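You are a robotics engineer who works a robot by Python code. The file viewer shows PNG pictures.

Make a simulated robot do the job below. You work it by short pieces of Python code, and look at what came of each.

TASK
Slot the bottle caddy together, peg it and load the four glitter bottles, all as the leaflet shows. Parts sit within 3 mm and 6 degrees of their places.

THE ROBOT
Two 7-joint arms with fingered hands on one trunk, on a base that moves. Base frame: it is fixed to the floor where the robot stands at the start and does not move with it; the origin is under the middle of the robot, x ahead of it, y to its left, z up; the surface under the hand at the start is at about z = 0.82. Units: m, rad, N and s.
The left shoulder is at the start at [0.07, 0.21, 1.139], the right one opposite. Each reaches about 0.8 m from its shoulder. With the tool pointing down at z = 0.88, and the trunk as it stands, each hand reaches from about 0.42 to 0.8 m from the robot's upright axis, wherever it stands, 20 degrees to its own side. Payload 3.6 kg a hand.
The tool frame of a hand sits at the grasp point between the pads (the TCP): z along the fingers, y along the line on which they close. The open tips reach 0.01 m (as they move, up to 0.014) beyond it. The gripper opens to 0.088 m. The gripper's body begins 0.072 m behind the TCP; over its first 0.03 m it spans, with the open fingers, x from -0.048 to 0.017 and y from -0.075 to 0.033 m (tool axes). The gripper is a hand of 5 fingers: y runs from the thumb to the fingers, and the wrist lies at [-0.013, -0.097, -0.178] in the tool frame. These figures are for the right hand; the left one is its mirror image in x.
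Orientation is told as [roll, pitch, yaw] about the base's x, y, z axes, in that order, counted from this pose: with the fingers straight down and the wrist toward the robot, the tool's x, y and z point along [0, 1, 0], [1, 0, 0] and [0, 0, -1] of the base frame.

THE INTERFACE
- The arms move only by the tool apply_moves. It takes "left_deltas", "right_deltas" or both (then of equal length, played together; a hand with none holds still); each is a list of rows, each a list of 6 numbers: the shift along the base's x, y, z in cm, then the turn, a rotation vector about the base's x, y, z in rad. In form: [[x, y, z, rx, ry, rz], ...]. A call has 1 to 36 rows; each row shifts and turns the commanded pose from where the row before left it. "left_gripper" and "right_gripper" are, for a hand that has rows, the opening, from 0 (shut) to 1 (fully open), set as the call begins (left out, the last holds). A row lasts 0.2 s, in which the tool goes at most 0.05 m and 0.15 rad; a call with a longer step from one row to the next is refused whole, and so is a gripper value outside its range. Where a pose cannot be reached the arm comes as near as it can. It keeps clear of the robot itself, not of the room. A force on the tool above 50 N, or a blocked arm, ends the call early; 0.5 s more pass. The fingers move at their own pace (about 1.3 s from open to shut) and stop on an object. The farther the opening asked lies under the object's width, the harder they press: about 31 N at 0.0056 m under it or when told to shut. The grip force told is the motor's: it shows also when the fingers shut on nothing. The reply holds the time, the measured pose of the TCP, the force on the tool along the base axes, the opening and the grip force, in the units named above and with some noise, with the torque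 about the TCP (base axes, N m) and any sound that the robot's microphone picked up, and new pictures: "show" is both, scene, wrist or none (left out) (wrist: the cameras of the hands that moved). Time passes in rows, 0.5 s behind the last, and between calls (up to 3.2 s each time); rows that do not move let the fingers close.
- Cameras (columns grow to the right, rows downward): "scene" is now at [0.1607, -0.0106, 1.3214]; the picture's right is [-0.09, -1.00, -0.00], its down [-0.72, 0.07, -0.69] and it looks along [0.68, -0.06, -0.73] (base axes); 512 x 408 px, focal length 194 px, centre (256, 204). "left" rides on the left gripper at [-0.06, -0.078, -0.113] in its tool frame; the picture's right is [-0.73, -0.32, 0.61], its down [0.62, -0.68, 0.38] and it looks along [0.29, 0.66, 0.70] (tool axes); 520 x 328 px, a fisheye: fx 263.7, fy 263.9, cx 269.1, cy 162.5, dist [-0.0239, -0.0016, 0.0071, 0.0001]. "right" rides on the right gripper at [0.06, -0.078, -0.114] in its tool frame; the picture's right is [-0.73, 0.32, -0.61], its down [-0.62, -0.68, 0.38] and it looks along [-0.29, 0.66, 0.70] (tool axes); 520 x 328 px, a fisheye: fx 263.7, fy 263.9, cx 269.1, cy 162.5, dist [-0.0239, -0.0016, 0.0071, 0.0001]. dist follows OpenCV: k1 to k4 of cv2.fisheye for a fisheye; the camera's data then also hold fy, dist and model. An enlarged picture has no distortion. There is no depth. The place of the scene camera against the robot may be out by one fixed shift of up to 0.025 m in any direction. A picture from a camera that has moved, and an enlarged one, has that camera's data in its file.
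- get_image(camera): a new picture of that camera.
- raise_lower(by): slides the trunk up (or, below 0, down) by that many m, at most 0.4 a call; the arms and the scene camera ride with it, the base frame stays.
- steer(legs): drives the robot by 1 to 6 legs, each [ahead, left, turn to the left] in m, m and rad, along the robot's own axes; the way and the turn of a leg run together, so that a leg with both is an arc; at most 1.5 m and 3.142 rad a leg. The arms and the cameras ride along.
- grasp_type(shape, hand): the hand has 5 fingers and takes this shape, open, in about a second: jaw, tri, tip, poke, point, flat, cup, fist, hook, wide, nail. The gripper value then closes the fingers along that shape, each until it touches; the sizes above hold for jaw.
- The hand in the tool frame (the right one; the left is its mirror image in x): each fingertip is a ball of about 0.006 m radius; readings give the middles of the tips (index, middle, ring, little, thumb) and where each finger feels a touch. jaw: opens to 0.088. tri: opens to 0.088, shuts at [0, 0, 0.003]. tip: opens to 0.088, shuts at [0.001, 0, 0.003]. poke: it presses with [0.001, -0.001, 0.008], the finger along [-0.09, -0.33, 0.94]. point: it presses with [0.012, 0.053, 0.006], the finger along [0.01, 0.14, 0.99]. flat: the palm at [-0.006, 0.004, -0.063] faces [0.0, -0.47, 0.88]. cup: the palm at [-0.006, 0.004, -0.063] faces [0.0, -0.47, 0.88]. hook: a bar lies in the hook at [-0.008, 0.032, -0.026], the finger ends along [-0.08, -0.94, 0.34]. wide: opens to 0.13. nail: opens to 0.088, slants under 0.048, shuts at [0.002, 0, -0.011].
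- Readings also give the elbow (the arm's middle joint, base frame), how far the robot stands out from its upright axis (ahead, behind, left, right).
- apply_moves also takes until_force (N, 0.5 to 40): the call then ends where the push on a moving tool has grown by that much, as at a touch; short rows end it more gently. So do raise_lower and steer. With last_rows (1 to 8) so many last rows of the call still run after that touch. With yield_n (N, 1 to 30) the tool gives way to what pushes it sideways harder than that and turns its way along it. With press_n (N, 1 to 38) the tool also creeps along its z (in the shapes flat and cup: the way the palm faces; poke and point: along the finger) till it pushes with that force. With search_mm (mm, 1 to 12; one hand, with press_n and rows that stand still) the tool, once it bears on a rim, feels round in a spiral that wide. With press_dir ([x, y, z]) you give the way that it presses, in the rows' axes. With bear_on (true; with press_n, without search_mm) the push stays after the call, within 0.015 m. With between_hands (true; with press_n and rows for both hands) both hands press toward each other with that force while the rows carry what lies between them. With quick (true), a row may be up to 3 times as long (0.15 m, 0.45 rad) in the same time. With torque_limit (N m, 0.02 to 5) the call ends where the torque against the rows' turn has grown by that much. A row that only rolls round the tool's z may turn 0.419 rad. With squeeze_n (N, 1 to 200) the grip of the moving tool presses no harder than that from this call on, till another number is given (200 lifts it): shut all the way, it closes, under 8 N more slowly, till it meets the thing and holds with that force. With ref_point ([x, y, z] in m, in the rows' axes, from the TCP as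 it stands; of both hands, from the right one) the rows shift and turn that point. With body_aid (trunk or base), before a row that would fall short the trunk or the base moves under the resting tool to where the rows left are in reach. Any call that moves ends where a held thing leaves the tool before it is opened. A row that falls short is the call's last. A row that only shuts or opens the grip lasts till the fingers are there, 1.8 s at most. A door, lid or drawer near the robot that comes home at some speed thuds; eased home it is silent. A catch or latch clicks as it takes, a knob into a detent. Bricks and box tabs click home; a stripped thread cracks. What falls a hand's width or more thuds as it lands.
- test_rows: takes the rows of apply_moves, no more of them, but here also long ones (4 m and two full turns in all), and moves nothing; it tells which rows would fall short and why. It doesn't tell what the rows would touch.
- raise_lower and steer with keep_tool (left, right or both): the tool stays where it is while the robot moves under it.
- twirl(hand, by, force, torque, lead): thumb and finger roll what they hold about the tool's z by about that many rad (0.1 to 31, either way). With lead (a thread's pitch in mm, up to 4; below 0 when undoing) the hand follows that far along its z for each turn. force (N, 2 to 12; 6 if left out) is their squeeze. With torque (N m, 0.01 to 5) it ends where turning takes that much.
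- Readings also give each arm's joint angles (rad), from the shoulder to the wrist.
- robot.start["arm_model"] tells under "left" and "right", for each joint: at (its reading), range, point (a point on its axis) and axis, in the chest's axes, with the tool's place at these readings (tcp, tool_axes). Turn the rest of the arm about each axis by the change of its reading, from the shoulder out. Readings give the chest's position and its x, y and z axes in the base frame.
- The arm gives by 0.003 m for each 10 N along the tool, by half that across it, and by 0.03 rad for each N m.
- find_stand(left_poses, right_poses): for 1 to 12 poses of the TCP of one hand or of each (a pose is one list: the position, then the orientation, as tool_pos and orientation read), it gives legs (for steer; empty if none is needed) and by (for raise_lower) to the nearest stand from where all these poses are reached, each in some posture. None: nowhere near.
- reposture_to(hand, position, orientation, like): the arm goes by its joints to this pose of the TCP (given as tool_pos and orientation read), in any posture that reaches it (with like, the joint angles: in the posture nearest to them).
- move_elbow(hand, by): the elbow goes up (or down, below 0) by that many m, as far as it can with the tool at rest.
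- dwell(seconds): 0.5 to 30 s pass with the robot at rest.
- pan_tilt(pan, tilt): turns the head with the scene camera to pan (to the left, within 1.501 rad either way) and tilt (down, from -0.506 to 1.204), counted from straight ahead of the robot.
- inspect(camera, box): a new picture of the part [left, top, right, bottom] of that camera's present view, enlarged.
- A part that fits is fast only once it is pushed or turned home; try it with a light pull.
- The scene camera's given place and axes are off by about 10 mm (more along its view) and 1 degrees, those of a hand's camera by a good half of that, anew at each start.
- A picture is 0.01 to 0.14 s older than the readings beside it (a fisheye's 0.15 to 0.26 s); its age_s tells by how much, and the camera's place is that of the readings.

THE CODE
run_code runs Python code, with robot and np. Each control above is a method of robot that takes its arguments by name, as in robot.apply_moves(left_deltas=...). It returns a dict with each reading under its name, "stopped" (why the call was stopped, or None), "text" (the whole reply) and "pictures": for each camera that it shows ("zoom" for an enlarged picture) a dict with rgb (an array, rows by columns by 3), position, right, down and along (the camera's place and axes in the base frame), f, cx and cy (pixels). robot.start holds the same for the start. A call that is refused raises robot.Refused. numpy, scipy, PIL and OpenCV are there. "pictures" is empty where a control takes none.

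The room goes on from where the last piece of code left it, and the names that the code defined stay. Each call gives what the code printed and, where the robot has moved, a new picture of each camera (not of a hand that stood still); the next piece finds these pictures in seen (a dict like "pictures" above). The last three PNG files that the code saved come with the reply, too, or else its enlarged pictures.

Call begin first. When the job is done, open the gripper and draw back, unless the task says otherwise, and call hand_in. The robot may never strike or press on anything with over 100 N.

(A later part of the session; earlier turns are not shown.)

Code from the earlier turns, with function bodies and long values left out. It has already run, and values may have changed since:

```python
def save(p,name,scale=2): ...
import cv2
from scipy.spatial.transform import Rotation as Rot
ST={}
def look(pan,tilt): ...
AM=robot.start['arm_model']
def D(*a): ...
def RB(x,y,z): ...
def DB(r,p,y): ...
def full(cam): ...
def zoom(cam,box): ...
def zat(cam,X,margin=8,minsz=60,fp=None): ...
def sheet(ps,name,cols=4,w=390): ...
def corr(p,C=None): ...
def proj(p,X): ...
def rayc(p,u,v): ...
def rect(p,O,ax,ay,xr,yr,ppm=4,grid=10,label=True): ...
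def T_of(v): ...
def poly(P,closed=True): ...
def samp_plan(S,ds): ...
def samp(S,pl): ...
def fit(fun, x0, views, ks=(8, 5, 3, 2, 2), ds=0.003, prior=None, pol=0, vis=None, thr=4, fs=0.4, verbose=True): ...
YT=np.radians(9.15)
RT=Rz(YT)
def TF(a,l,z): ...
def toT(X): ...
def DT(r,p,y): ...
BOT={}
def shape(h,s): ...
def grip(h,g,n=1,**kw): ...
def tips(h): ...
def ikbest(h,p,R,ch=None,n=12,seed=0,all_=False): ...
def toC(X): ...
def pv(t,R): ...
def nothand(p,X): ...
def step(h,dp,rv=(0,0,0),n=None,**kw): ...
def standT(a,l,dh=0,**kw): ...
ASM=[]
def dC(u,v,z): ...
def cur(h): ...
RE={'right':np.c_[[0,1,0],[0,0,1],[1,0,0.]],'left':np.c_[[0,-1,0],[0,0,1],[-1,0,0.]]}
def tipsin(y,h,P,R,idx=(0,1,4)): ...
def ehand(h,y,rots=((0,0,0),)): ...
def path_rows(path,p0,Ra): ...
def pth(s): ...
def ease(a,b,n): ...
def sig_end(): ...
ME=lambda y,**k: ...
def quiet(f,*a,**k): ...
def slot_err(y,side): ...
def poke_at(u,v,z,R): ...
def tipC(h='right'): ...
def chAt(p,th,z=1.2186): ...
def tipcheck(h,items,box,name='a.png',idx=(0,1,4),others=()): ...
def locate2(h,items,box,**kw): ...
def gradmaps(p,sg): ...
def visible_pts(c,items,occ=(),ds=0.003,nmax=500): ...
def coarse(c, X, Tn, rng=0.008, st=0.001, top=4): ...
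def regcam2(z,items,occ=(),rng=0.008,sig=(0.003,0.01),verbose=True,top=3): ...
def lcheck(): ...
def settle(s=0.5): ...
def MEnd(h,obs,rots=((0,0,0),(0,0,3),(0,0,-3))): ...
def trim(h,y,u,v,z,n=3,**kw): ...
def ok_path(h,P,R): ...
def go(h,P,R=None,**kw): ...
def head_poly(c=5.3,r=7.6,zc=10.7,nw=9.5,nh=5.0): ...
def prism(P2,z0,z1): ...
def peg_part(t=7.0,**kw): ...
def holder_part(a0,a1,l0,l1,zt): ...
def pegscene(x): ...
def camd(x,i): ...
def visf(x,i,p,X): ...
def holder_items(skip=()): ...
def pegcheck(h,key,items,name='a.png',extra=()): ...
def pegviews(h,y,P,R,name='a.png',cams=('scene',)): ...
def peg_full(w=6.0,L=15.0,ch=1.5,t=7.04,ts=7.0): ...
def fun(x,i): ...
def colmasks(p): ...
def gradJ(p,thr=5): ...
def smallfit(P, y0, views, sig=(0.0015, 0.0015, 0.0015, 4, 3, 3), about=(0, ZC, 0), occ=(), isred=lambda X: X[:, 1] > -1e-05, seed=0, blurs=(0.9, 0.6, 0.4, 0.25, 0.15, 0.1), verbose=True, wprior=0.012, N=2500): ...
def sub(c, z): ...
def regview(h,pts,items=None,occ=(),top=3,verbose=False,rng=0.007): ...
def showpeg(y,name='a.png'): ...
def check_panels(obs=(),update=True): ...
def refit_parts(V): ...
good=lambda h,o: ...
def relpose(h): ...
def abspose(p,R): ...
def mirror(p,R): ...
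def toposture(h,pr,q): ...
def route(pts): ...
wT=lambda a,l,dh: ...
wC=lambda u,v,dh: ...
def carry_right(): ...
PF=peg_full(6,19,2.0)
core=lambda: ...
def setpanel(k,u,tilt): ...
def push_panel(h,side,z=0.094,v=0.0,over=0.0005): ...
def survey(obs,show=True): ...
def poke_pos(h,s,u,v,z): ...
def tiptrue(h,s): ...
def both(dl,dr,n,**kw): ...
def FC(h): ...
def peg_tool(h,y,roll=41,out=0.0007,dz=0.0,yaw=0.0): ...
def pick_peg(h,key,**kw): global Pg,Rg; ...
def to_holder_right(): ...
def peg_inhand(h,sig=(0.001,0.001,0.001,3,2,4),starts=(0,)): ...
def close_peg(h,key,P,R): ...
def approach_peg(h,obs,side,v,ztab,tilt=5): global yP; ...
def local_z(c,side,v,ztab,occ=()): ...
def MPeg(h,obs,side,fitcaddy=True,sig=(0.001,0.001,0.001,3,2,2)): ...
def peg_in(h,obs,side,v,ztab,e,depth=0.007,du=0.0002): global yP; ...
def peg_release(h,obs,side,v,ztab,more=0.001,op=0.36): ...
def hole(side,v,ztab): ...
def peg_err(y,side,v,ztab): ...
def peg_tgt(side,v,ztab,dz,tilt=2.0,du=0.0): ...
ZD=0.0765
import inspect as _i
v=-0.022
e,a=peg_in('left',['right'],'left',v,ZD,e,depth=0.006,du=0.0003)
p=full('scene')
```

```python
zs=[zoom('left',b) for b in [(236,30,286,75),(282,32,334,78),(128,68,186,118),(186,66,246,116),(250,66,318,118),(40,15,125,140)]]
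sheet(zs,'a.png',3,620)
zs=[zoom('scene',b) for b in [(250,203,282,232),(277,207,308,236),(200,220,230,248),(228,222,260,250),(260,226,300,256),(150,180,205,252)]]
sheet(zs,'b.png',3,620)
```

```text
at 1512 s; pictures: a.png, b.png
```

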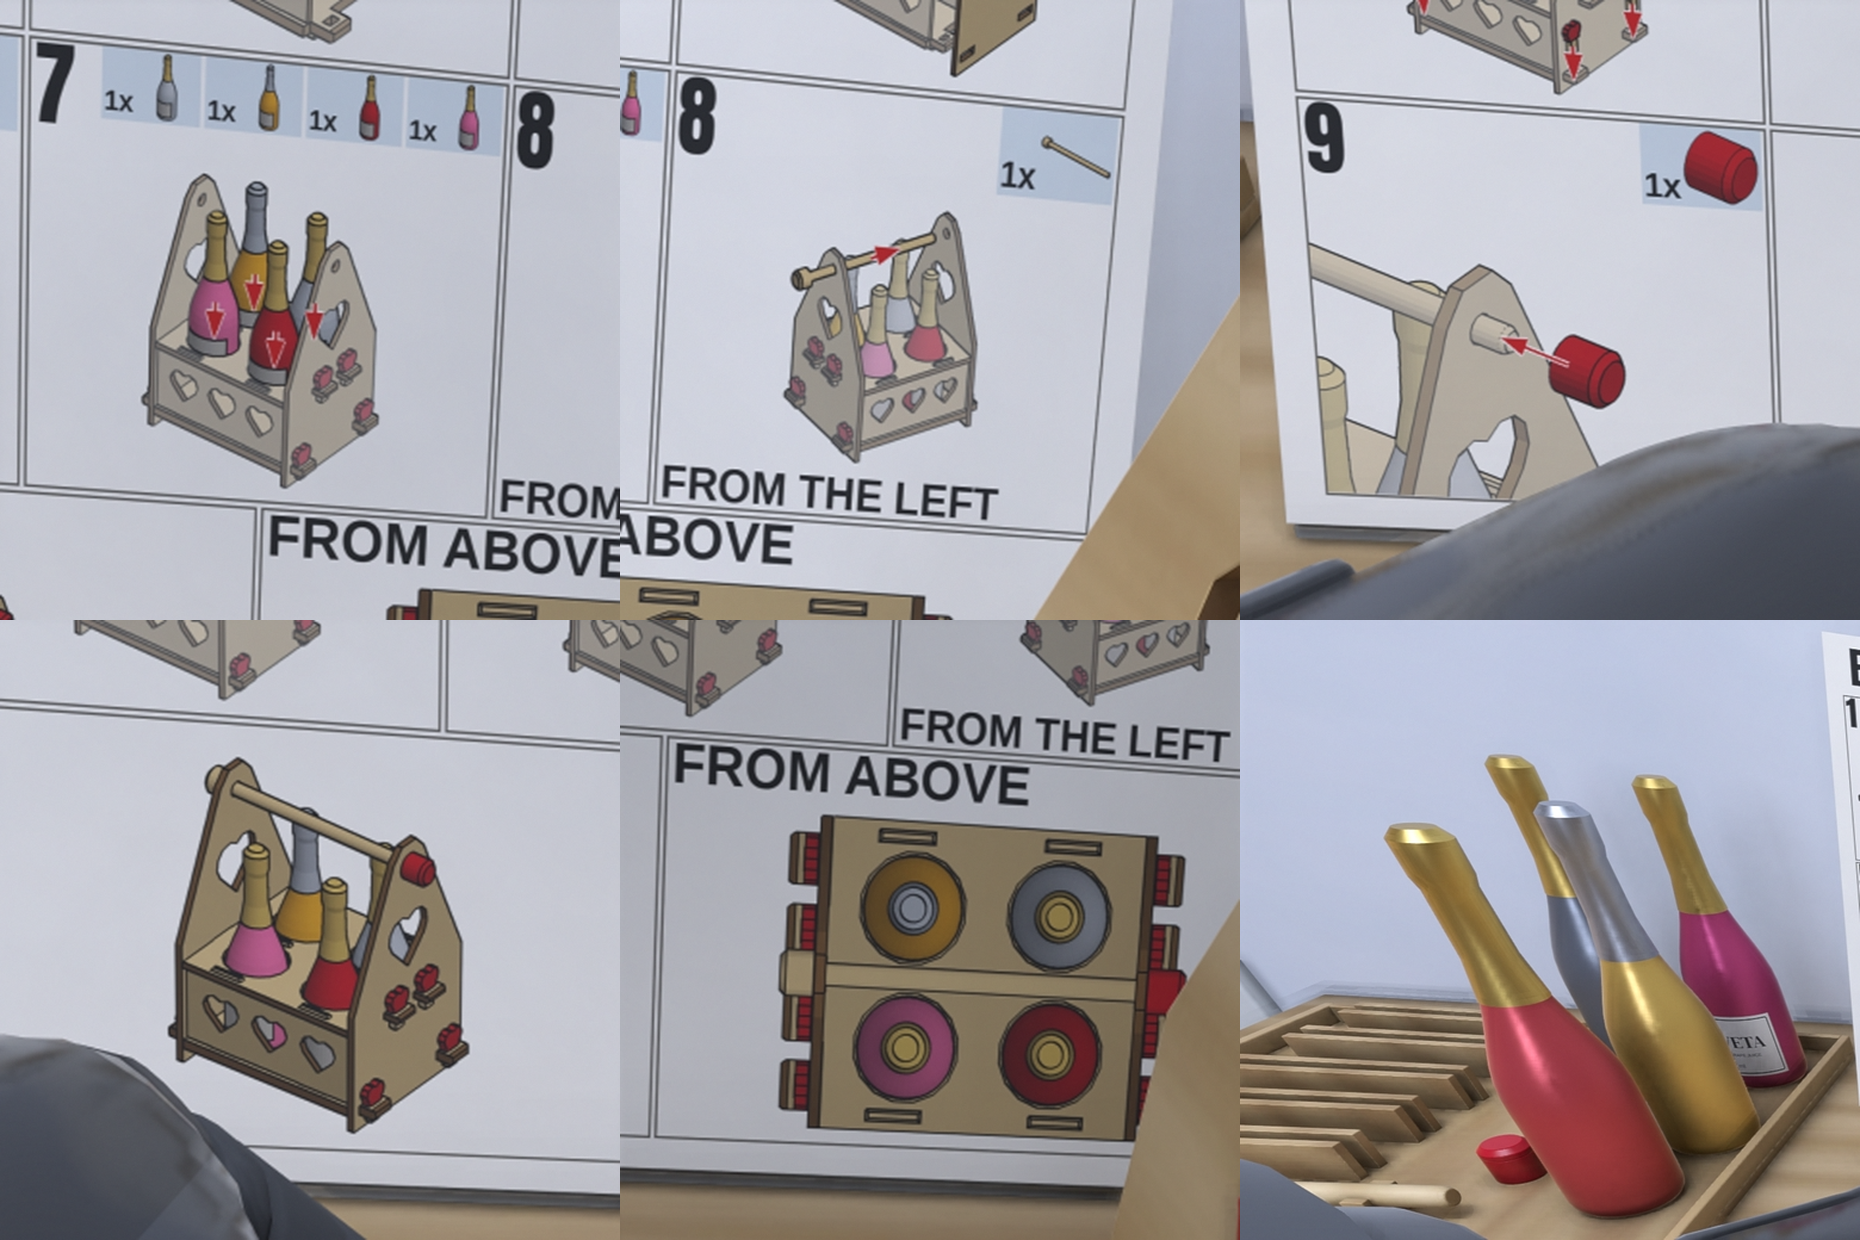

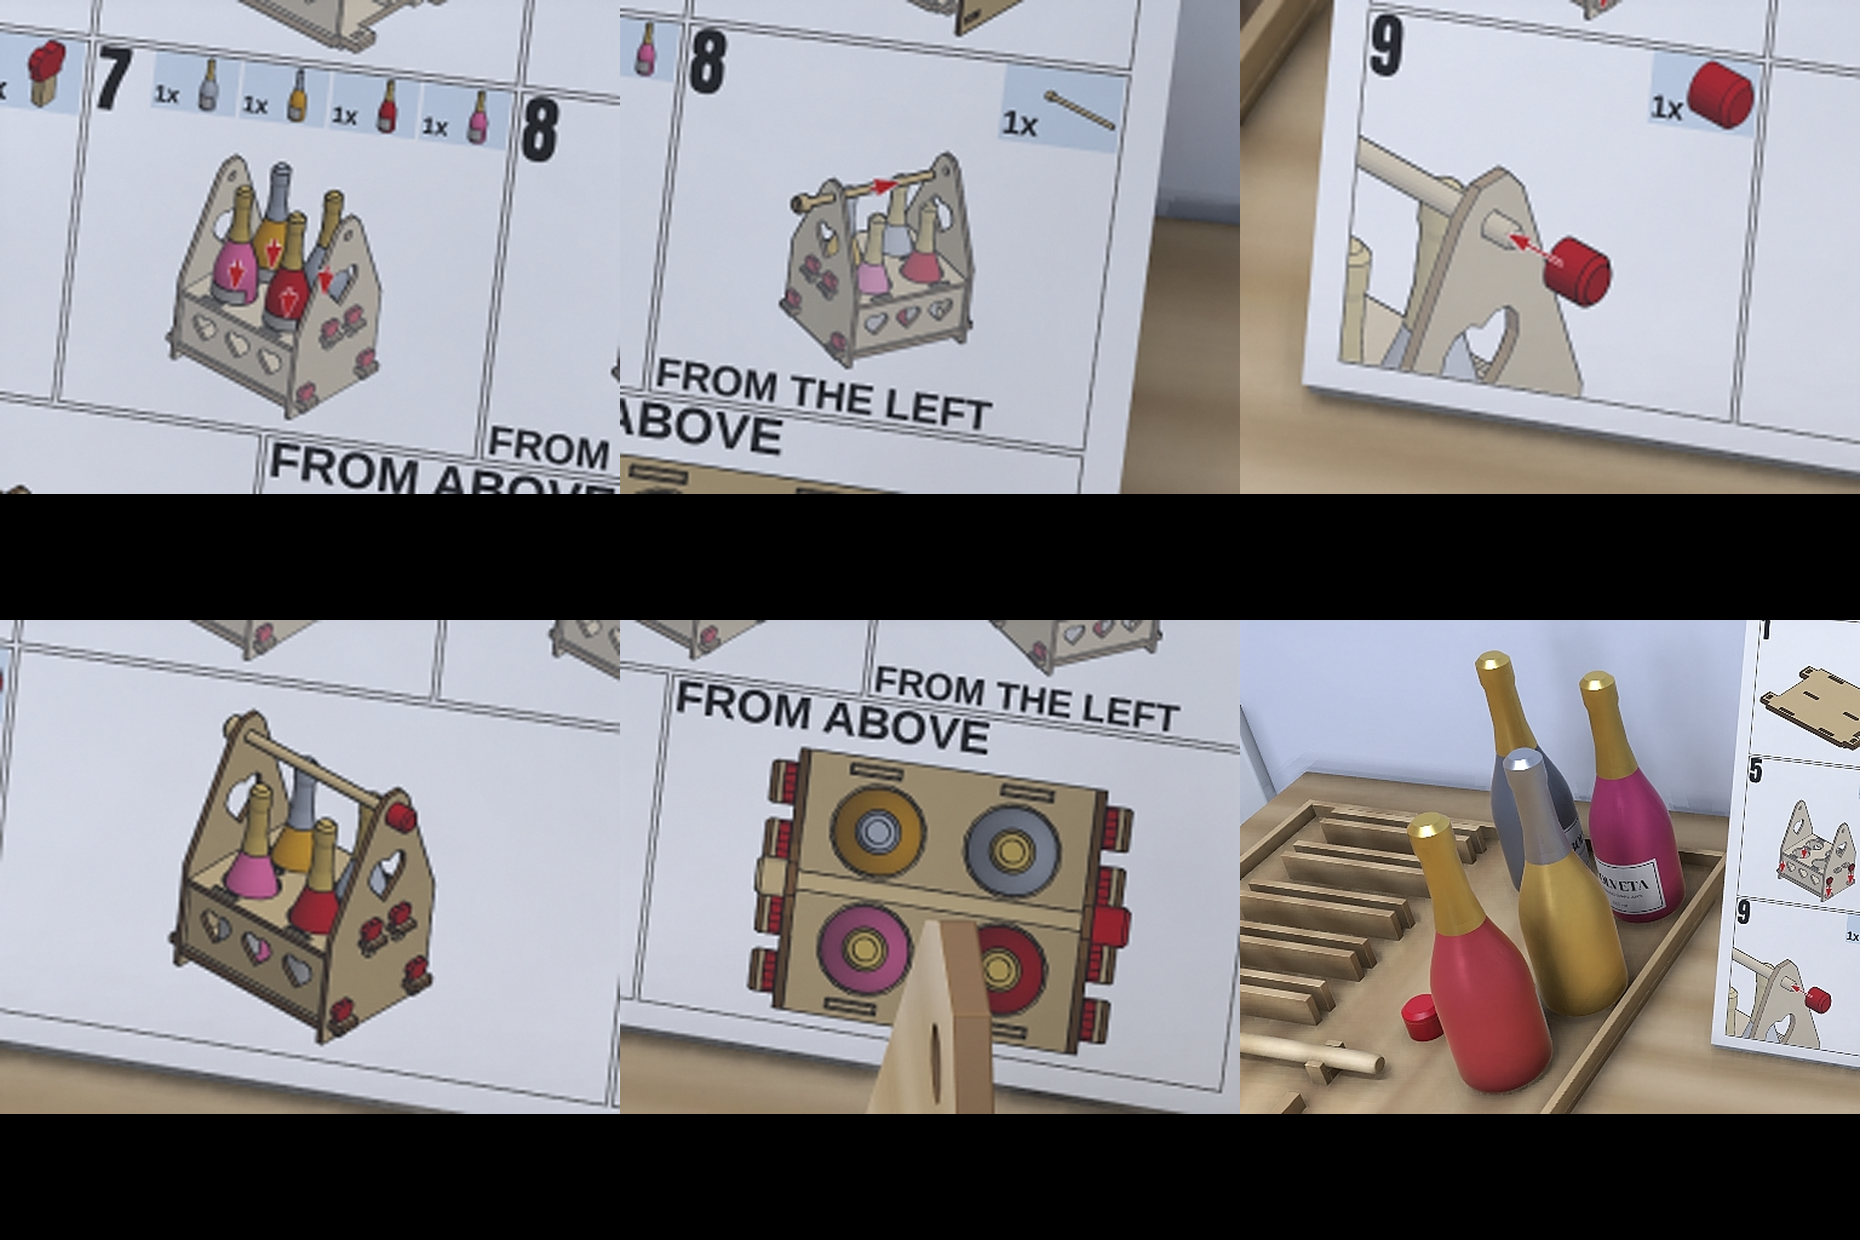

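```python
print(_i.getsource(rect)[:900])
def planeview(p,O,ex,ey,xr,yr,ppm=4):
    xs=np.arange(xr[0],xr[1],1/ppm); ys=np.arange(yr[1],yr[0],-1/ppm); XX,YY=np.meshgrid(xs,ys)
    X=O+XX[...,None]*1e-3*ex+YY[...,None]*1e-3*ey; uv=proj(p,X.reshape(-1,3)).reshape(*XX.shape,2).astype(np.float32)-0.5
    return cv2.remap(p['rgb'],uv[...,0],uv[...,1],cv2.INTER_CUBIC)
b=BOT['red']; pts=np.array([b+[0,0,0.005],b-[0,0,0.19]])
zl=zat('left',pts,margin=14); zs=zat('scene',pts,margin=10)
ims=[]
for z in (zl,zs):
    c=corr(z); d=b-c['position']; print(c['position'],np.degrees(np.arctan2(d[2]-0.09,np.linalg.norm(d[:2]))),np.linalg.norm(d)); d[2]=0; d/=np.linalg.norm(d); ex=np.cross(d,[0,0,1])
    im=planeview(z,np.r_[b[:2],0.823],ex,np.array([0,0,1.]),(-50,50),(-20,200),ppm=5)
    for y in range(-20,200,10):
        Y=int((200-y)*5); cv2.putText(im,str(y),(2,Y+4),0,0.45,(0,0,255),1)
        for x in range(-40,50,10): cv2.circle(im,(int((x+50)*5),Y),1,(0,0,255),-1)
    ims.append(im)
save(np.concatenate(ims,1),'a.png',1.3)
```

```text
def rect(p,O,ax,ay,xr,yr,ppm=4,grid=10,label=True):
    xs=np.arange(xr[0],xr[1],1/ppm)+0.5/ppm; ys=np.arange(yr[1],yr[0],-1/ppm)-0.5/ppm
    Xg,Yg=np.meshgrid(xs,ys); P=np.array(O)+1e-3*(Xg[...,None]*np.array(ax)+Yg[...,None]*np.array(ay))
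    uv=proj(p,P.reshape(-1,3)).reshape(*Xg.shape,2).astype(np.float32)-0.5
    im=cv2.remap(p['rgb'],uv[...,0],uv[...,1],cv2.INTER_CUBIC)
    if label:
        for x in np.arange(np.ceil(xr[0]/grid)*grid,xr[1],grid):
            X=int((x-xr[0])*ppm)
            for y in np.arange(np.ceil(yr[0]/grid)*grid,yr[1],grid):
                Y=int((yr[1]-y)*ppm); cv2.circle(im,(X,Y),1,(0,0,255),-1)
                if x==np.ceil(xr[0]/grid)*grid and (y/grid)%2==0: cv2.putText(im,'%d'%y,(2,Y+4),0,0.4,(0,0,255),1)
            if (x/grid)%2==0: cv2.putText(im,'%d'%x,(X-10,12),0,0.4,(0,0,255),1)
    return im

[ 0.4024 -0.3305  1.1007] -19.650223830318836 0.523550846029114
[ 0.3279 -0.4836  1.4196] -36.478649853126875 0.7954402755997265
at 1512 s; pictures: a.png
```

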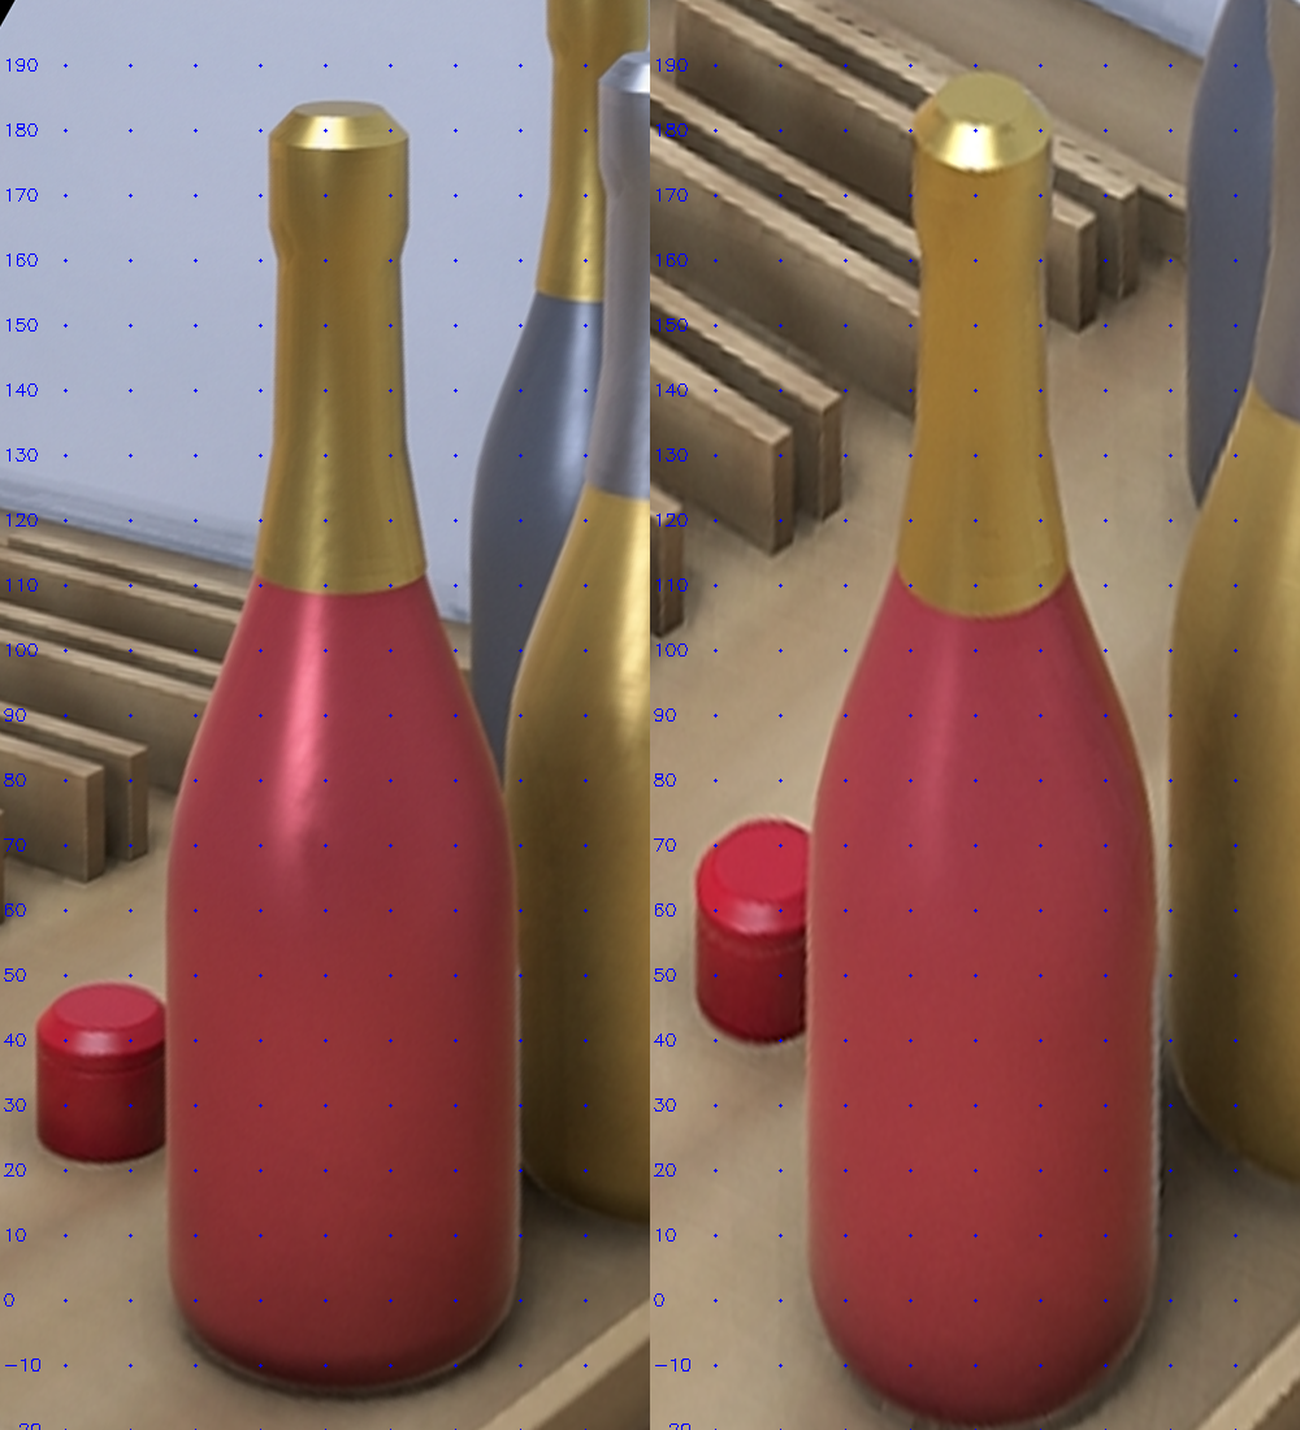

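```python
class Lathe:
    def __init__(s,prof,rings=()):
        s.p=np.array(prof,float)*1e-3; s.rings=np.array(rings,float).reshape(-1,2)*1e-3  # (z,r)
    def segs(s,y,C):
        t,R=T_of(y); c=R.T@(np.array(C)-t); rho=np.hypot(c[0],c[1]); th=np.arctan2(c[1],c[0]); S=[]
        for (z0,r0),(z1,r1) in zip(s.p[:-1],s.p[1:]):
            n=np.array([z1-z0,-(r1-r0)]); L=np.linalg.norm(n); n/=L
            if L<0.006 or n[0]<0.3: continue
            d=np.arccos(np.clip((n[0]*r0+n[1]*(z0-c[2]))/(n[0]*rho),-1,1))
            for sg in(1,-1):
                a=th+sg*d; S.append([[r0*np.cos(a),r0*np.sin(a),z0],[r1*np.cos(a),r1*np.sin(a),z1]])
        for z,r in s.rings:
            a=th+np.linspace(0,2*np.pi,25); S+=list(poly(np.c_[r*np.cos(a),r*np.sin(a),np.full(25,z)][:-1]))
        return np.array(S)@R.T+t
    def hides(s,y,X,C,eps=0.0004):
        t,R=T_of(y); x=(X-t)@R; c=R.T@(np.array(C)-t); d=c-x; L=np.linalg.norm(d,axis=1)[:,None]; d=d/L
        k=np.r_[np.arange(0.001,0.03,0.001),np.arange(0.03,0.45,0.003)]; Q=x[:,None]+k[None,:,None]*d[:,None]
        r=np.interp(Q[...,2],s.p[:,0],s.p[:,1],left=-1,right=-1)
        return ((np.hypot(Q[...,0],Q[...,1])<r-eps)&(k[None]<L)&(Q[...,2]>s.p[0,0]+eps)&(Q[...,2]<s.p[-1,0]-eps)).any(1)
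BL=Lathe([(0,24),(3,27),(62,27),(72,26.2),(81,24.2),(95,19.5),(112,13),(132,10.3),(161,9.4),(165,10.7),(180,10.7),(184,6.5)],[(184,6.5),(180,10.7),(112,13)])
def lathefit(L,y0,views,occ=(),sig=(0.003,0.003,0.003,0.02,0.02),ks=(8,5,3,2,2),about=0.1,verbose=True,hand=True,ds=0.002):
    t0,R0=T_of(y0); ab=t0+R0[:,2]*about; Cs=[np.array(corr(p)['position']) for p in views]
    def ps(d):
        dR=Rot.from_rotvec(R0@np.r_[d[3:5],0]).as_matrix(); return pv(ab+dR@(t0-ab)+R0@d[:3],dR@R0)
    def vis(d,i,p,X):
        ok=~L.hides(ps(d),X,Cs[i])
        for Q,w in occ: ok&=~Q.hides(w,X,Cs[i])
        return ok&nothand(p,X) if hand else ok
    d=fit(lambda d,i:L.segs(ps(d),Cs[i]),np.zeros(5),views,ks=ks,ds=ds,vis=vis,prior=lambda d:d/np.array(sig),verbose=verbose)
    return ps(d)
def lov(p,items,occ=(),im=None,scale=2,col=(0,255,0)):
    if im is None: im=cv2.resize(p['rgb'],None,fx=scale,fy=scale,interpolation=cv2.INTER_CUBIC)
    c=corr(p); C=np.array(c['position'])
    for L,y in items:
        S=L.segs(y,C); X,_=samp(S,samp_plan(S,0.002)); ok=(X-C)@c['along']>0.01
        for Q,w in list(items)+list(occ): ok&=~Q.hides(w,X,C)
        for u,v in proj(c,X[ok])*scale:
            if 0<=u<im.shape[1] and 0<=v<im.shape[0]: cv2.circle(im,(int(u),int(v)),1,col,-1)
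    return im
def unwrap(p,y,L=BL,zr=(0,65),ppd=2,ppm=4):
    t,R=T_of(y); th=np.radians(np.arange(-180,180,1/ppd)); zz=np.arange(zr[1],zr[0],-1/ppm)*1e-3; TH,ZZ=np.meshgrid(th,zz); r=np.interp(ZZ,L.p[:,0],L.p[:,1])
    N=np.stack([np.cos(TH),np.sin(TH),0*TH],-1)@R.T; X=t+N*r[...,None]+ZZ[...,None]*R[:,2]; uv=proj(p,X.reshape(-1,3)).reshape(*TH.shape,2).astype(np.float32)-0.5
    im=cv2.remap(p['rgb'],uv[...,0],uv[...,1],cv2.INTER_CUBIC); im[((np.array(corr(p)['position'])-X)*N).sum(-1)<0]=0
    for a in range(-180,180,10):
        x=(a+180)*ppd; cv2.line(im,(x,0),(x,12 if a%30 else 22),(0,255,0),1)
        if a%30==0: cv2.putText(im,str(a),(x+2,34),0,0.4,(0,255,0),1)
    return im
YB={k:pv(b-[0,0,0.184],np.eye(3)) for k,b in BOT.items()}
look(0.7,0.6)
allp=np.array([b+d for b in BOT.values() for d in ([0,0,0.005],[0,0,-0.19])])
zs=zat('scene',allp,margin=10)
print('switch',toT(np.array(corr(zs)['position'])))
p=full('scene')
for h in('left','right'):
    s=1 if h=='left' else -1
    for z in(0.982,1.10):
      for d in (0.55,0.76):
        o=[]
        for yw in range(-150,151,30):
            r=ikbest(h,np.array([d,s*0.15,z]),D(0,0,yw),ch=chAt([0,0],0,1.30),n=4); o.append('%d:%s'%(yw,'--' if r is None else '%.2f'%r[0]))
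        print(h,z,d,' '.join(o))
save(lov(zs,[(BL,y) for y in YB.values()]),'a.png',1)
```

```text
switch [-0.418  -0.5492  1.4199]
left 0.982 0.55 -150:-- -120:0.12 -90:0.45 -60:0.28 -30:0.57 0:0.44 30:0.19 60:0.15 90:0.05 120:-- 150:--
left 0.982 0.76 -150:-- -120:-- -90:-- -60:-- -30:-- 0:-- 30:-- 60:-- 90:-- 120:-- 150:--
left 1.1 0.55 -150:-- -120:0.04 -90:0.35 -60:0.22 -30:0.48 0:0.32 30:-- 60:0.11 90:-- 120:-- 150:--
left 1.1 0.76 -150:-- -120:-- -90:-- -60:-- -30:-- 0:0.35 30:-- 60:-- 90:-- 120:-- 150:--
right 0.982 0.55 -150:-- -120:-- -90:0.06 -60:0.15 -30:0.19 0:0.35 30:0.57 60:0.29 90:0.44 120:0.12 150:--
right 0.982 0.76 -150:-- -120:-- -90:-- -60:-- -30:-- 0:-- 30:-- 60:-- 90:-- 120:-- 150:--
right 1.1 0.55 -150:-- -120:-- -90:-- -60:0.11 -30:-- 0:0.32 30:0.48 60:0.22 90:0.35 120:0.04 150:--
right 1.1 0.76 -150:-- -120:-- -90:-- -60:-- -30:-- 0:0.36 30:-- 60:-- 90:-- 120:-- 150:--
at 1514 s; pictures: scene, a.png
```

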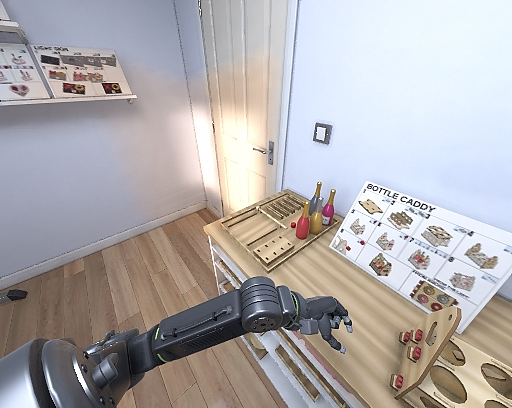

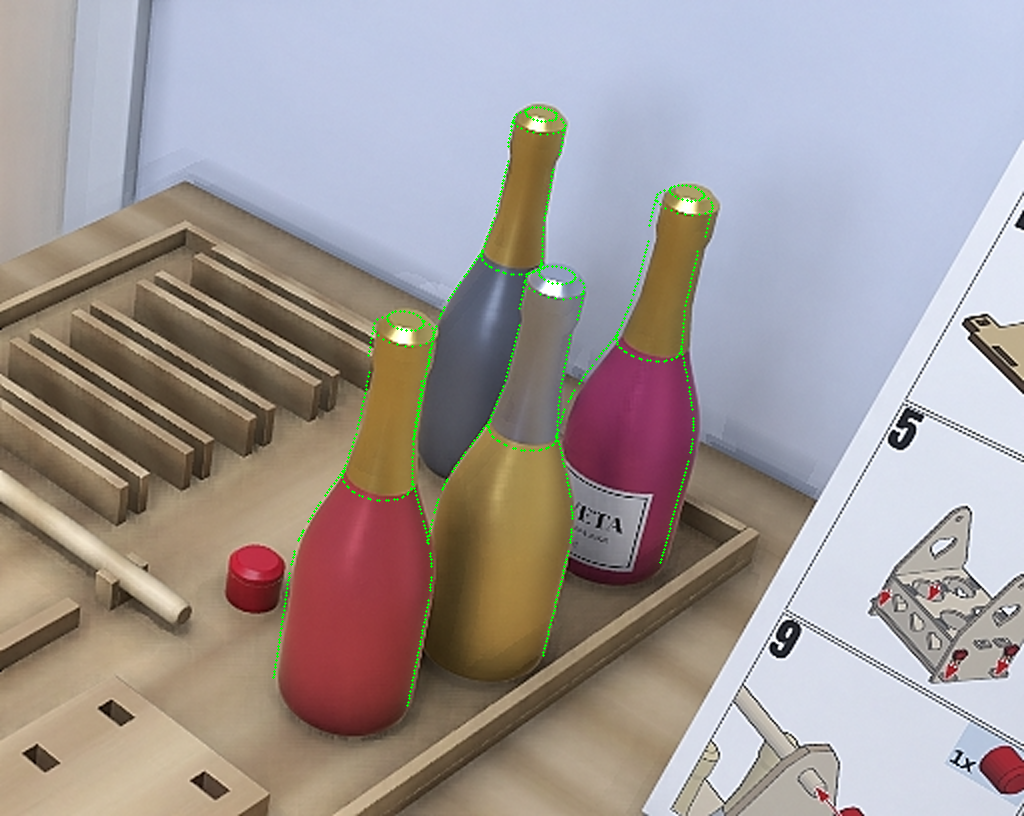

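```python
def onplane(p,u,v,O,n):
    o,d=rayc(p,u,v); return o+d*((np.array(O)-o)@n)/(d@n)
for uv in[(313,122),(333,127),(330,145),(311,139)]: print('switch',toT(onplane(p,*uv,TF(0.40,0,0),RT[:,0])).round(3))
for k in YB:
    YB[k]=lathefit(BL,YB[k],[zs],occ=[(BL,y) for j,y in YB.items() if j!=k],sig=(0.004,0.004,0.0003,0.001,0.001),hand=False); print(k,(toT(T_of(YB[k])[0])*1e3).round(1))
def yawscan(h,P,a,l,dh,cz,yws=range(-120,121,20)):
    o=[]
    for yw in yws:
        r=ikbest(h,P,DT(0,0,yw),ch=chAt(TF(a,l,0),YT+np.radians(dh),cz),n=4); o.append('%d:%s'%(yw,'--' if r is None else '%.2f'%r[0]))
    print(h,a,l,dh,cz,' '.join(o))
Pg=T_of(YB['grey'])[0]+[0,0,0.159]
yawscan('left',Pg,-0.45,-0.32,0,1.19)
yawscan('left',Pg,-0.47,-0.28,-20,1.19)
yawscan('left',Pg+[0,0,0.06],-0.47,-0.28,-20,1.19)
save(unwrap(zs,YB['pink']),'a.png',1.5)
```

```text
switch [0.4   0.042 1.236]
switch [ 0.4   -0.065  1.232]
switch [ 0.4   -0.069  1.154]
switch [0.4   0.039 1.158]
fit: ['scene 189/272 in 156 med 0.22']
grey [ 317.1 -107.6  822.7]
fit: ['scene 219/270 in 182 med 0.26']
pink [ 303.1 -188.1  823.3]
fit: ['scene 219/271 in 176 med 0.32']
gold [ 211.2 -190.9  822.7]
fit: ['scene 244/271 in 196 med 0.33']
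red [ 142.  -176.4  822.8]
left -0.45 -0.32 0 1.19 -120:-- -100:-- -80:-- -60:-- -40:-- -20:-- 0:-- 20:-- 40:-- 60:-- 80:-- 100:-- 120:--
left -0.47 -0.28 -20 1.19 -120:-- -100:-- -80:-- -60:-- -40:0.46 -20:0.44 0:0.43 20:0.26 40:0.16 60:0.18 80:-- 100:-- 120:--
left -0.47 -0.28 -20 1.19 -120:-- -100:-- -80:-- -60:-- -40:0.37 -20:0.40 0:0.37 20:0.22 40:0.16 60:0.12 80:-- 100:-- 120:--
at 1514 s; pictures: a.png
```

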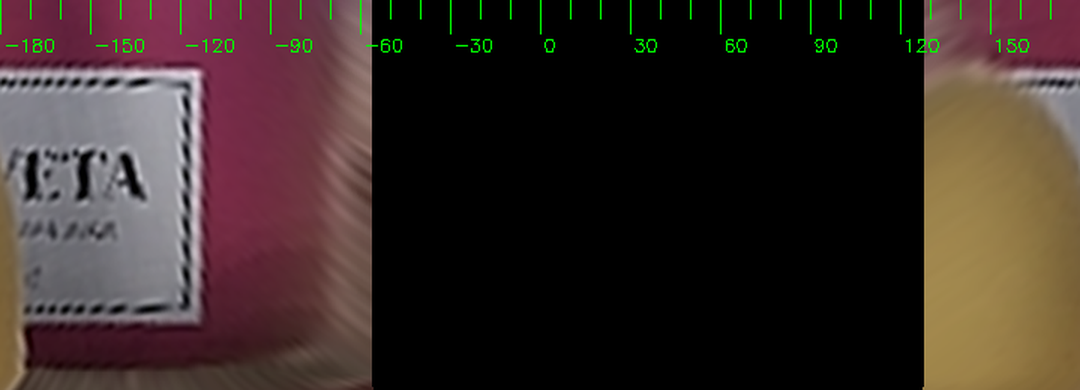

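```python
r=route([wC(-0.20,-0.78,0)])
for h,s in(('left',1),('right',-1)):
    P,R=RB(0.48,s*0.24,1.12),DB(0,0,0)
    print(h,ok_path(h,P,R)[0]); q=ikbest(h,P,R,all_=True); print([(round(m,2),np.round(x,2),e.round(2)) for m,x,e in q])
p=look(0,1.2); save(p,'a.png',2)
```

```text
left True
[(np.float64(0.3), array([-0.52,  2.21,  0.52,  2.21, -1.83,  0.86, -1.9 ]), array([0.18, 0.45, 0.16])), (np.float64(0.21), array([ 2.09,  1.17, -1.96,  2.21, -1.93,  1.21, -2.03]), array([0.2 , 0.48, 0.06])), (np.float64(0.2), array([ 2.06,  1.18, -1.92,  2.21,  1.21, -1.22,  1.11]), array([0.2 , 0.48, 0.06]))]
right False
[(np.float64(0.3), array([-0.53,  2.21,  0.53,  2.21, -1.83,  0.86, -1.9 ]), array([ 0.19, -0.45,  0.16])), (np.float64(0.21), array([ 2.09,  1.16, -1.96,  2.21, -1.93,  1.2 , -2.02]), array([ 0.2 , -0.48,  0.06])), (np.float64(0.2), array([ 2.06,  1.17, -1.93,  2.21,  1.21, -1.22,  1.12]), array([ 0.2 , -0.48,  0.06]))]
at 1517 s; pictures: scene, right, left, a.png
```

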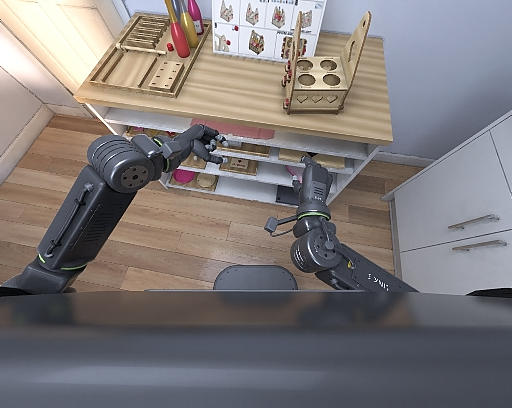

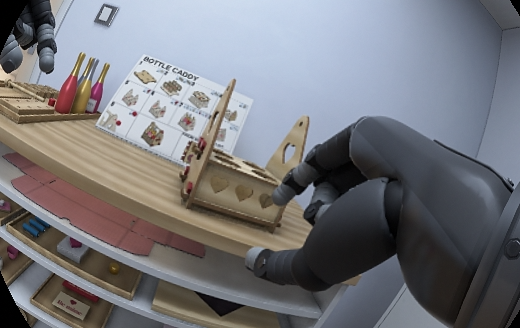

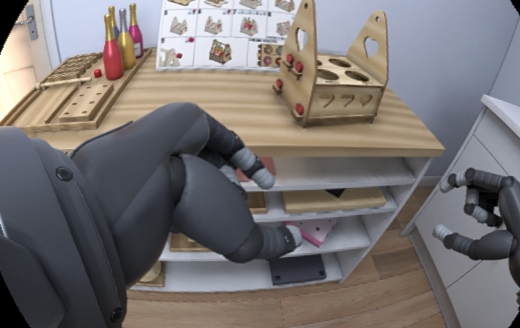

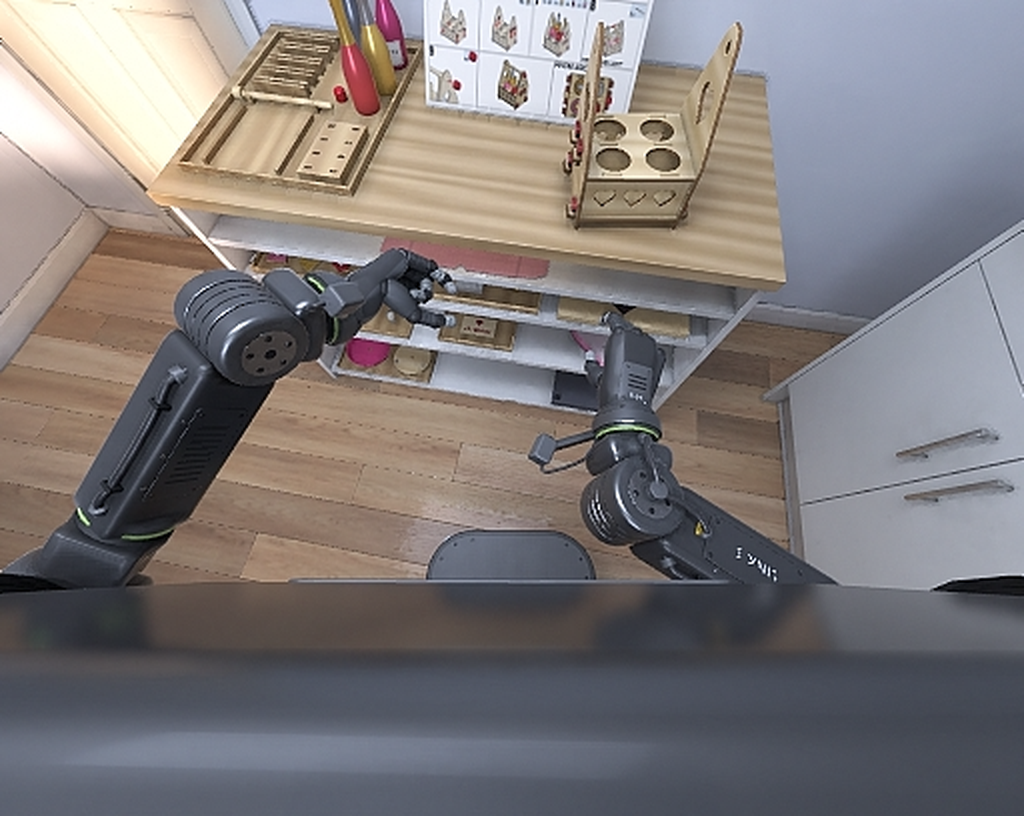

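```python
for h,s in(('left',1),('right',-1)):
    P,R=RB(0.55,s*0.2,1.10),DB(0,0,-s*25)
    print(h,ok_path(h,P,R)); q=ikbest(h,P,R,all_=True); print([(round(m,2),np.round(x,2).tolist(),e.round(2).tolist()) for m,x,e in q])
print(AM['left']['range'])
print(toT(RB(0.55,0.2,1.1)),toT(RB(0.55,-0.2,1.1)),toC(RB(0.55,-0.2,1.1)))
```

```text
left (True, 'every row is in reach\nleft fingertips at the last pose, as now bent (base frame): [[0.363, -0.215, 1.097], [0.34, -0.207, 1.139], [0.338, -0.192, 1.147], [0.338, -0.183, 1.152], [0.32, -0.212, 1.098]]')
[(np.float64(0.38), [1.82, 0.99, -1.78, 1.86, -1.74, 0.96, -2.62], [0.25, 0.45, 0.04]), (np.float64(0.37), [1.66, 1.0, -1.57, 1.86, 1.35, -1.05, 0.5], [0.26, 0.45, 0.02]), (np.float64(0.24), [-0.84, 2.33, 0.71, 1.86, -1.51, 0.6, -2.6], [0.25, 0.42, 0.13])]
right (True, 'every row is in reach\nright fingertips at the last pose, as now bent (base frame): [[0.495, -0.574, 1.099], [0.483, -0.596, 1.142], [0.491, -0.608, 1.149], [0.496, -0.615, 1.154], [0.465, -0.604, 1.099]]')
[(np.float64(0.42), [1.75, 1.0, -1.68, 1.86, 1.38, -1.0, 0.5], [0.25, -0.45, 0.03]), (np.float64(0.37), [1.82, 1.0, -1.77, 1.86, -1.74, 0.96, -2.63], [0.25, -0.45, 0.04]), (np.float64(0.24), [-0.84, 2.32, 0.71, 1.86, -1.5, 0.6, -2.6], [0.25, -0.42, 0.13])]
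[[-1.15192, 2.96706], [-0.40143, 2.56563], [-2.56563, 2.56563], [0.03491, 2.51327], [-2.86234, 2.86234], [-1.41372, 1.41372], [-3.00197, 3.00197]]
[-0.3063 -0.3706  1.1   ] [-0.2286 -0.763   1.1   ] [-0.0036 -0.2278  1.1   ]
at 1517 s; pictures: scene
```

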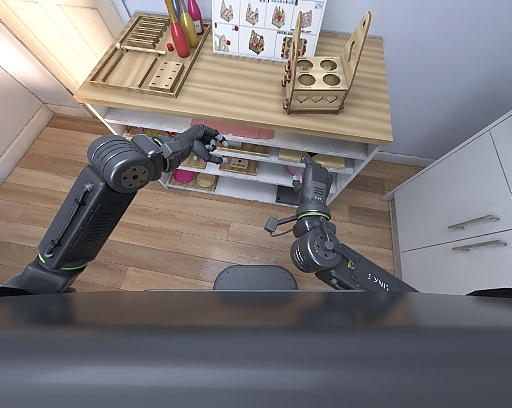

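```python
for h,s in(('left',1),('right',-1)):
    go(h,RB(0.55,s*0.2,1.10),DB(0,0,-s*25)); shape(h,'tri'); grip(h,0.5,n=2,squeeze_n=15)
    print(tips(h),ST[h+'_finger_gap'],ST[h+'_elbow'])
    for sg in(1,-1):
        t=robot.test_rows(**{h+'_deltas':[[0,0,0,0,0,sg*np.radians(10)]]*16})['text']; print(h,sg,t[:200])
print(ST['stands out']); look(0,0.7)
```

```text
left at [ 0.3424 -0.2136  1.1   ] [ 0.1 -0.3 -4.5] err mm [ 0.9 -0.7  0. ] deg 0.32 F [0.9, 0.8, 0.8] q [1.246, 0.939, -1.025, 1.874, 1.201, -1.297, 0.424]
[[-0.0072  0.0273  0.003 ]
 [ 0.0077  0.0281  0.004 ]
 [ 0.0209 -0.0055 -0.0474]
 [ 0.0304 -0.0066 -0.0519]
 [ 0.     -0.0272  0.0026]] 0.043 [-0.0087, -0.0836, 1.1893]
left 1 left hand would fall short: row 12, 13, 14, 15, 16 (row 12: joint 3, 6 at its end (1 is at the shoulder); short by 0.001 m and 0.175 rad; no clear posture reaches the last pose from here; it does with
left -1 left hand would fall short: row 10, 11, 12, 13, 14, 15, 16 (row 10: joint 5, 6 at its end (1 is at the shoulder); short by 0.001 m and 0.157 rad; no clear posture reaches the last pose from here; it d
right at [ 0.4799 -0.5872  1.1016] [ 0.1  0.2 45.5] err mm [-0.6  0.8  1.6] deg 0.3 F [0.2, -0.4, -0.3] q [1.182, 0.922, -0.932, 1.878, 1.185, -1.346, 0.398]
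[[ 0.0069  0.0281  0.0032]
 [-0.0068  0.0267  0.0026]
 [-0.0214 -0.0055 -0.0464]
 [-0.0298 -0.0071 -0.0518]
 [ 0.     -0.0283  0.0018]] 0.0427 [0.2939, -0.9127, 1.1782]
right 1 right hand would fall short: row 10, 11, 12, 13, 14, 15, 16 (row 10: joint 5, 6 at its end (1 is at the shoulder); short by 0.001 m and 0.175 rad; no clear posture reaches the last pose from here; it 
right -1 right hand would fall short: row 12, 13, 14, 15, 16 (row 12: joint 3, 6 at its end (1 is at the shoulder); short by 0.001 m and 0.175 rad; no clear posture reaches the last pose from here; it does wit
[0.61, 0.267, 0.52, 0.518]
at 1530 s; pictures: scene, right, left
```

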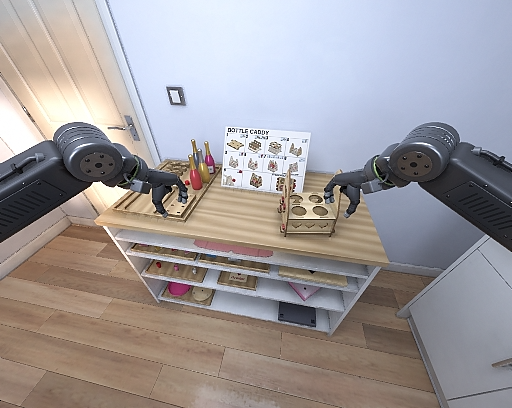

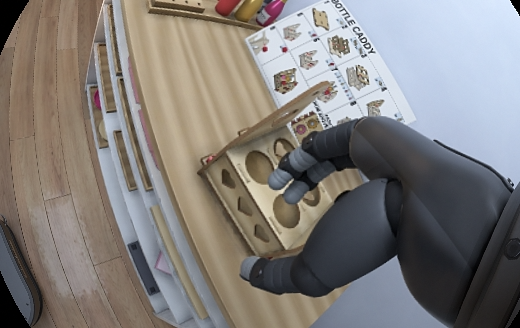

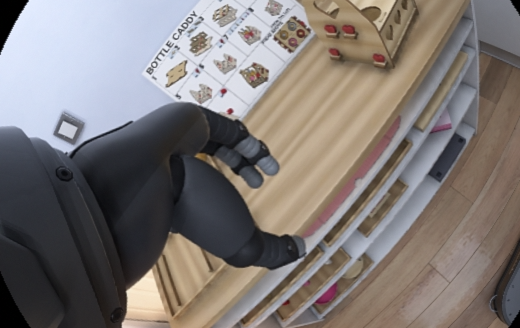

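```python
go('right',RB(0.45,-0.24,1.17),DB(10,-25,20))
go('left',RB(0.55,0.2,1.15),DB(0,0,-5))
route([wT(-0.65,-0.30,-10)]); standT(-0.47,-0.28,-20)
look(0.5,0.6); settle(0.5)
zs2=zat('scene',allp,margin=10)
for k in YB:
    YB[k]=lathefit(BL,YB[k],[zs,zs2],occ=[(BL,y) for j,y in YB.items() if j!=k],sig=(0.004,0.004,0.002,0.001,0.001),hand=False); print(k,(toT(T_of(YB[k])[0])*1e3).round(1))
save(lov(zs2,[(BL,y) for y in YB.values()]),'a.png',1)
save(np.concatenate([unwrap(zs2,YB[k]) for k in ('grey','pink')]),'b.png',1.5)
```

```text
right at [ 0.4001 -0.6617  1.1697] [ 10.  -25.2  40.3] err mm [-0.6 -1.5 -0.3] deg 0.16 F [-0.7, -0.4, -0.7] q [0.929, 1.632, -0.766, 2.382, 1.293, -0.616, 0.649]
left at [ 0.3396 -0.2114  1.1495] [-0.1  0.  15.1] err mm [-1.9  1.4 -0.5] deg 0.24 F [-0.8, -0.5, -1.0] q [1.573, 0.939, -1.288, 1.911, 1.173, -1.415, 0.866]
base [ 0.1682 -0.1506 -0.191 ] asked [ 0.1654 -0.1495 -0.1894]
fit: ['scene 159/274 in 102 med 0.41', 'scene 243/273 in 197 med 0.28']
grey [ 319.1 -105.7  819.6]
fit: ['scene 220/273 in 184 med 0.26', 'scene 202/273 in 141 med 0.39']
pink [ 305.2 -187.1  821.9]
fit: ['scene 219/274 in 176 med 0.29', 'scene 188/273 in 103 med 0.52']
gold [ 211.7 -190.6  822.1]
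fit: ['scene 244/270 in 192 med 0.35', 'scene 225/270 in 133 med 0.54']
red [ 142.6 -175.9  821.7]
at 1541 s; pictures: scene, right, left, a.png, b.png
```

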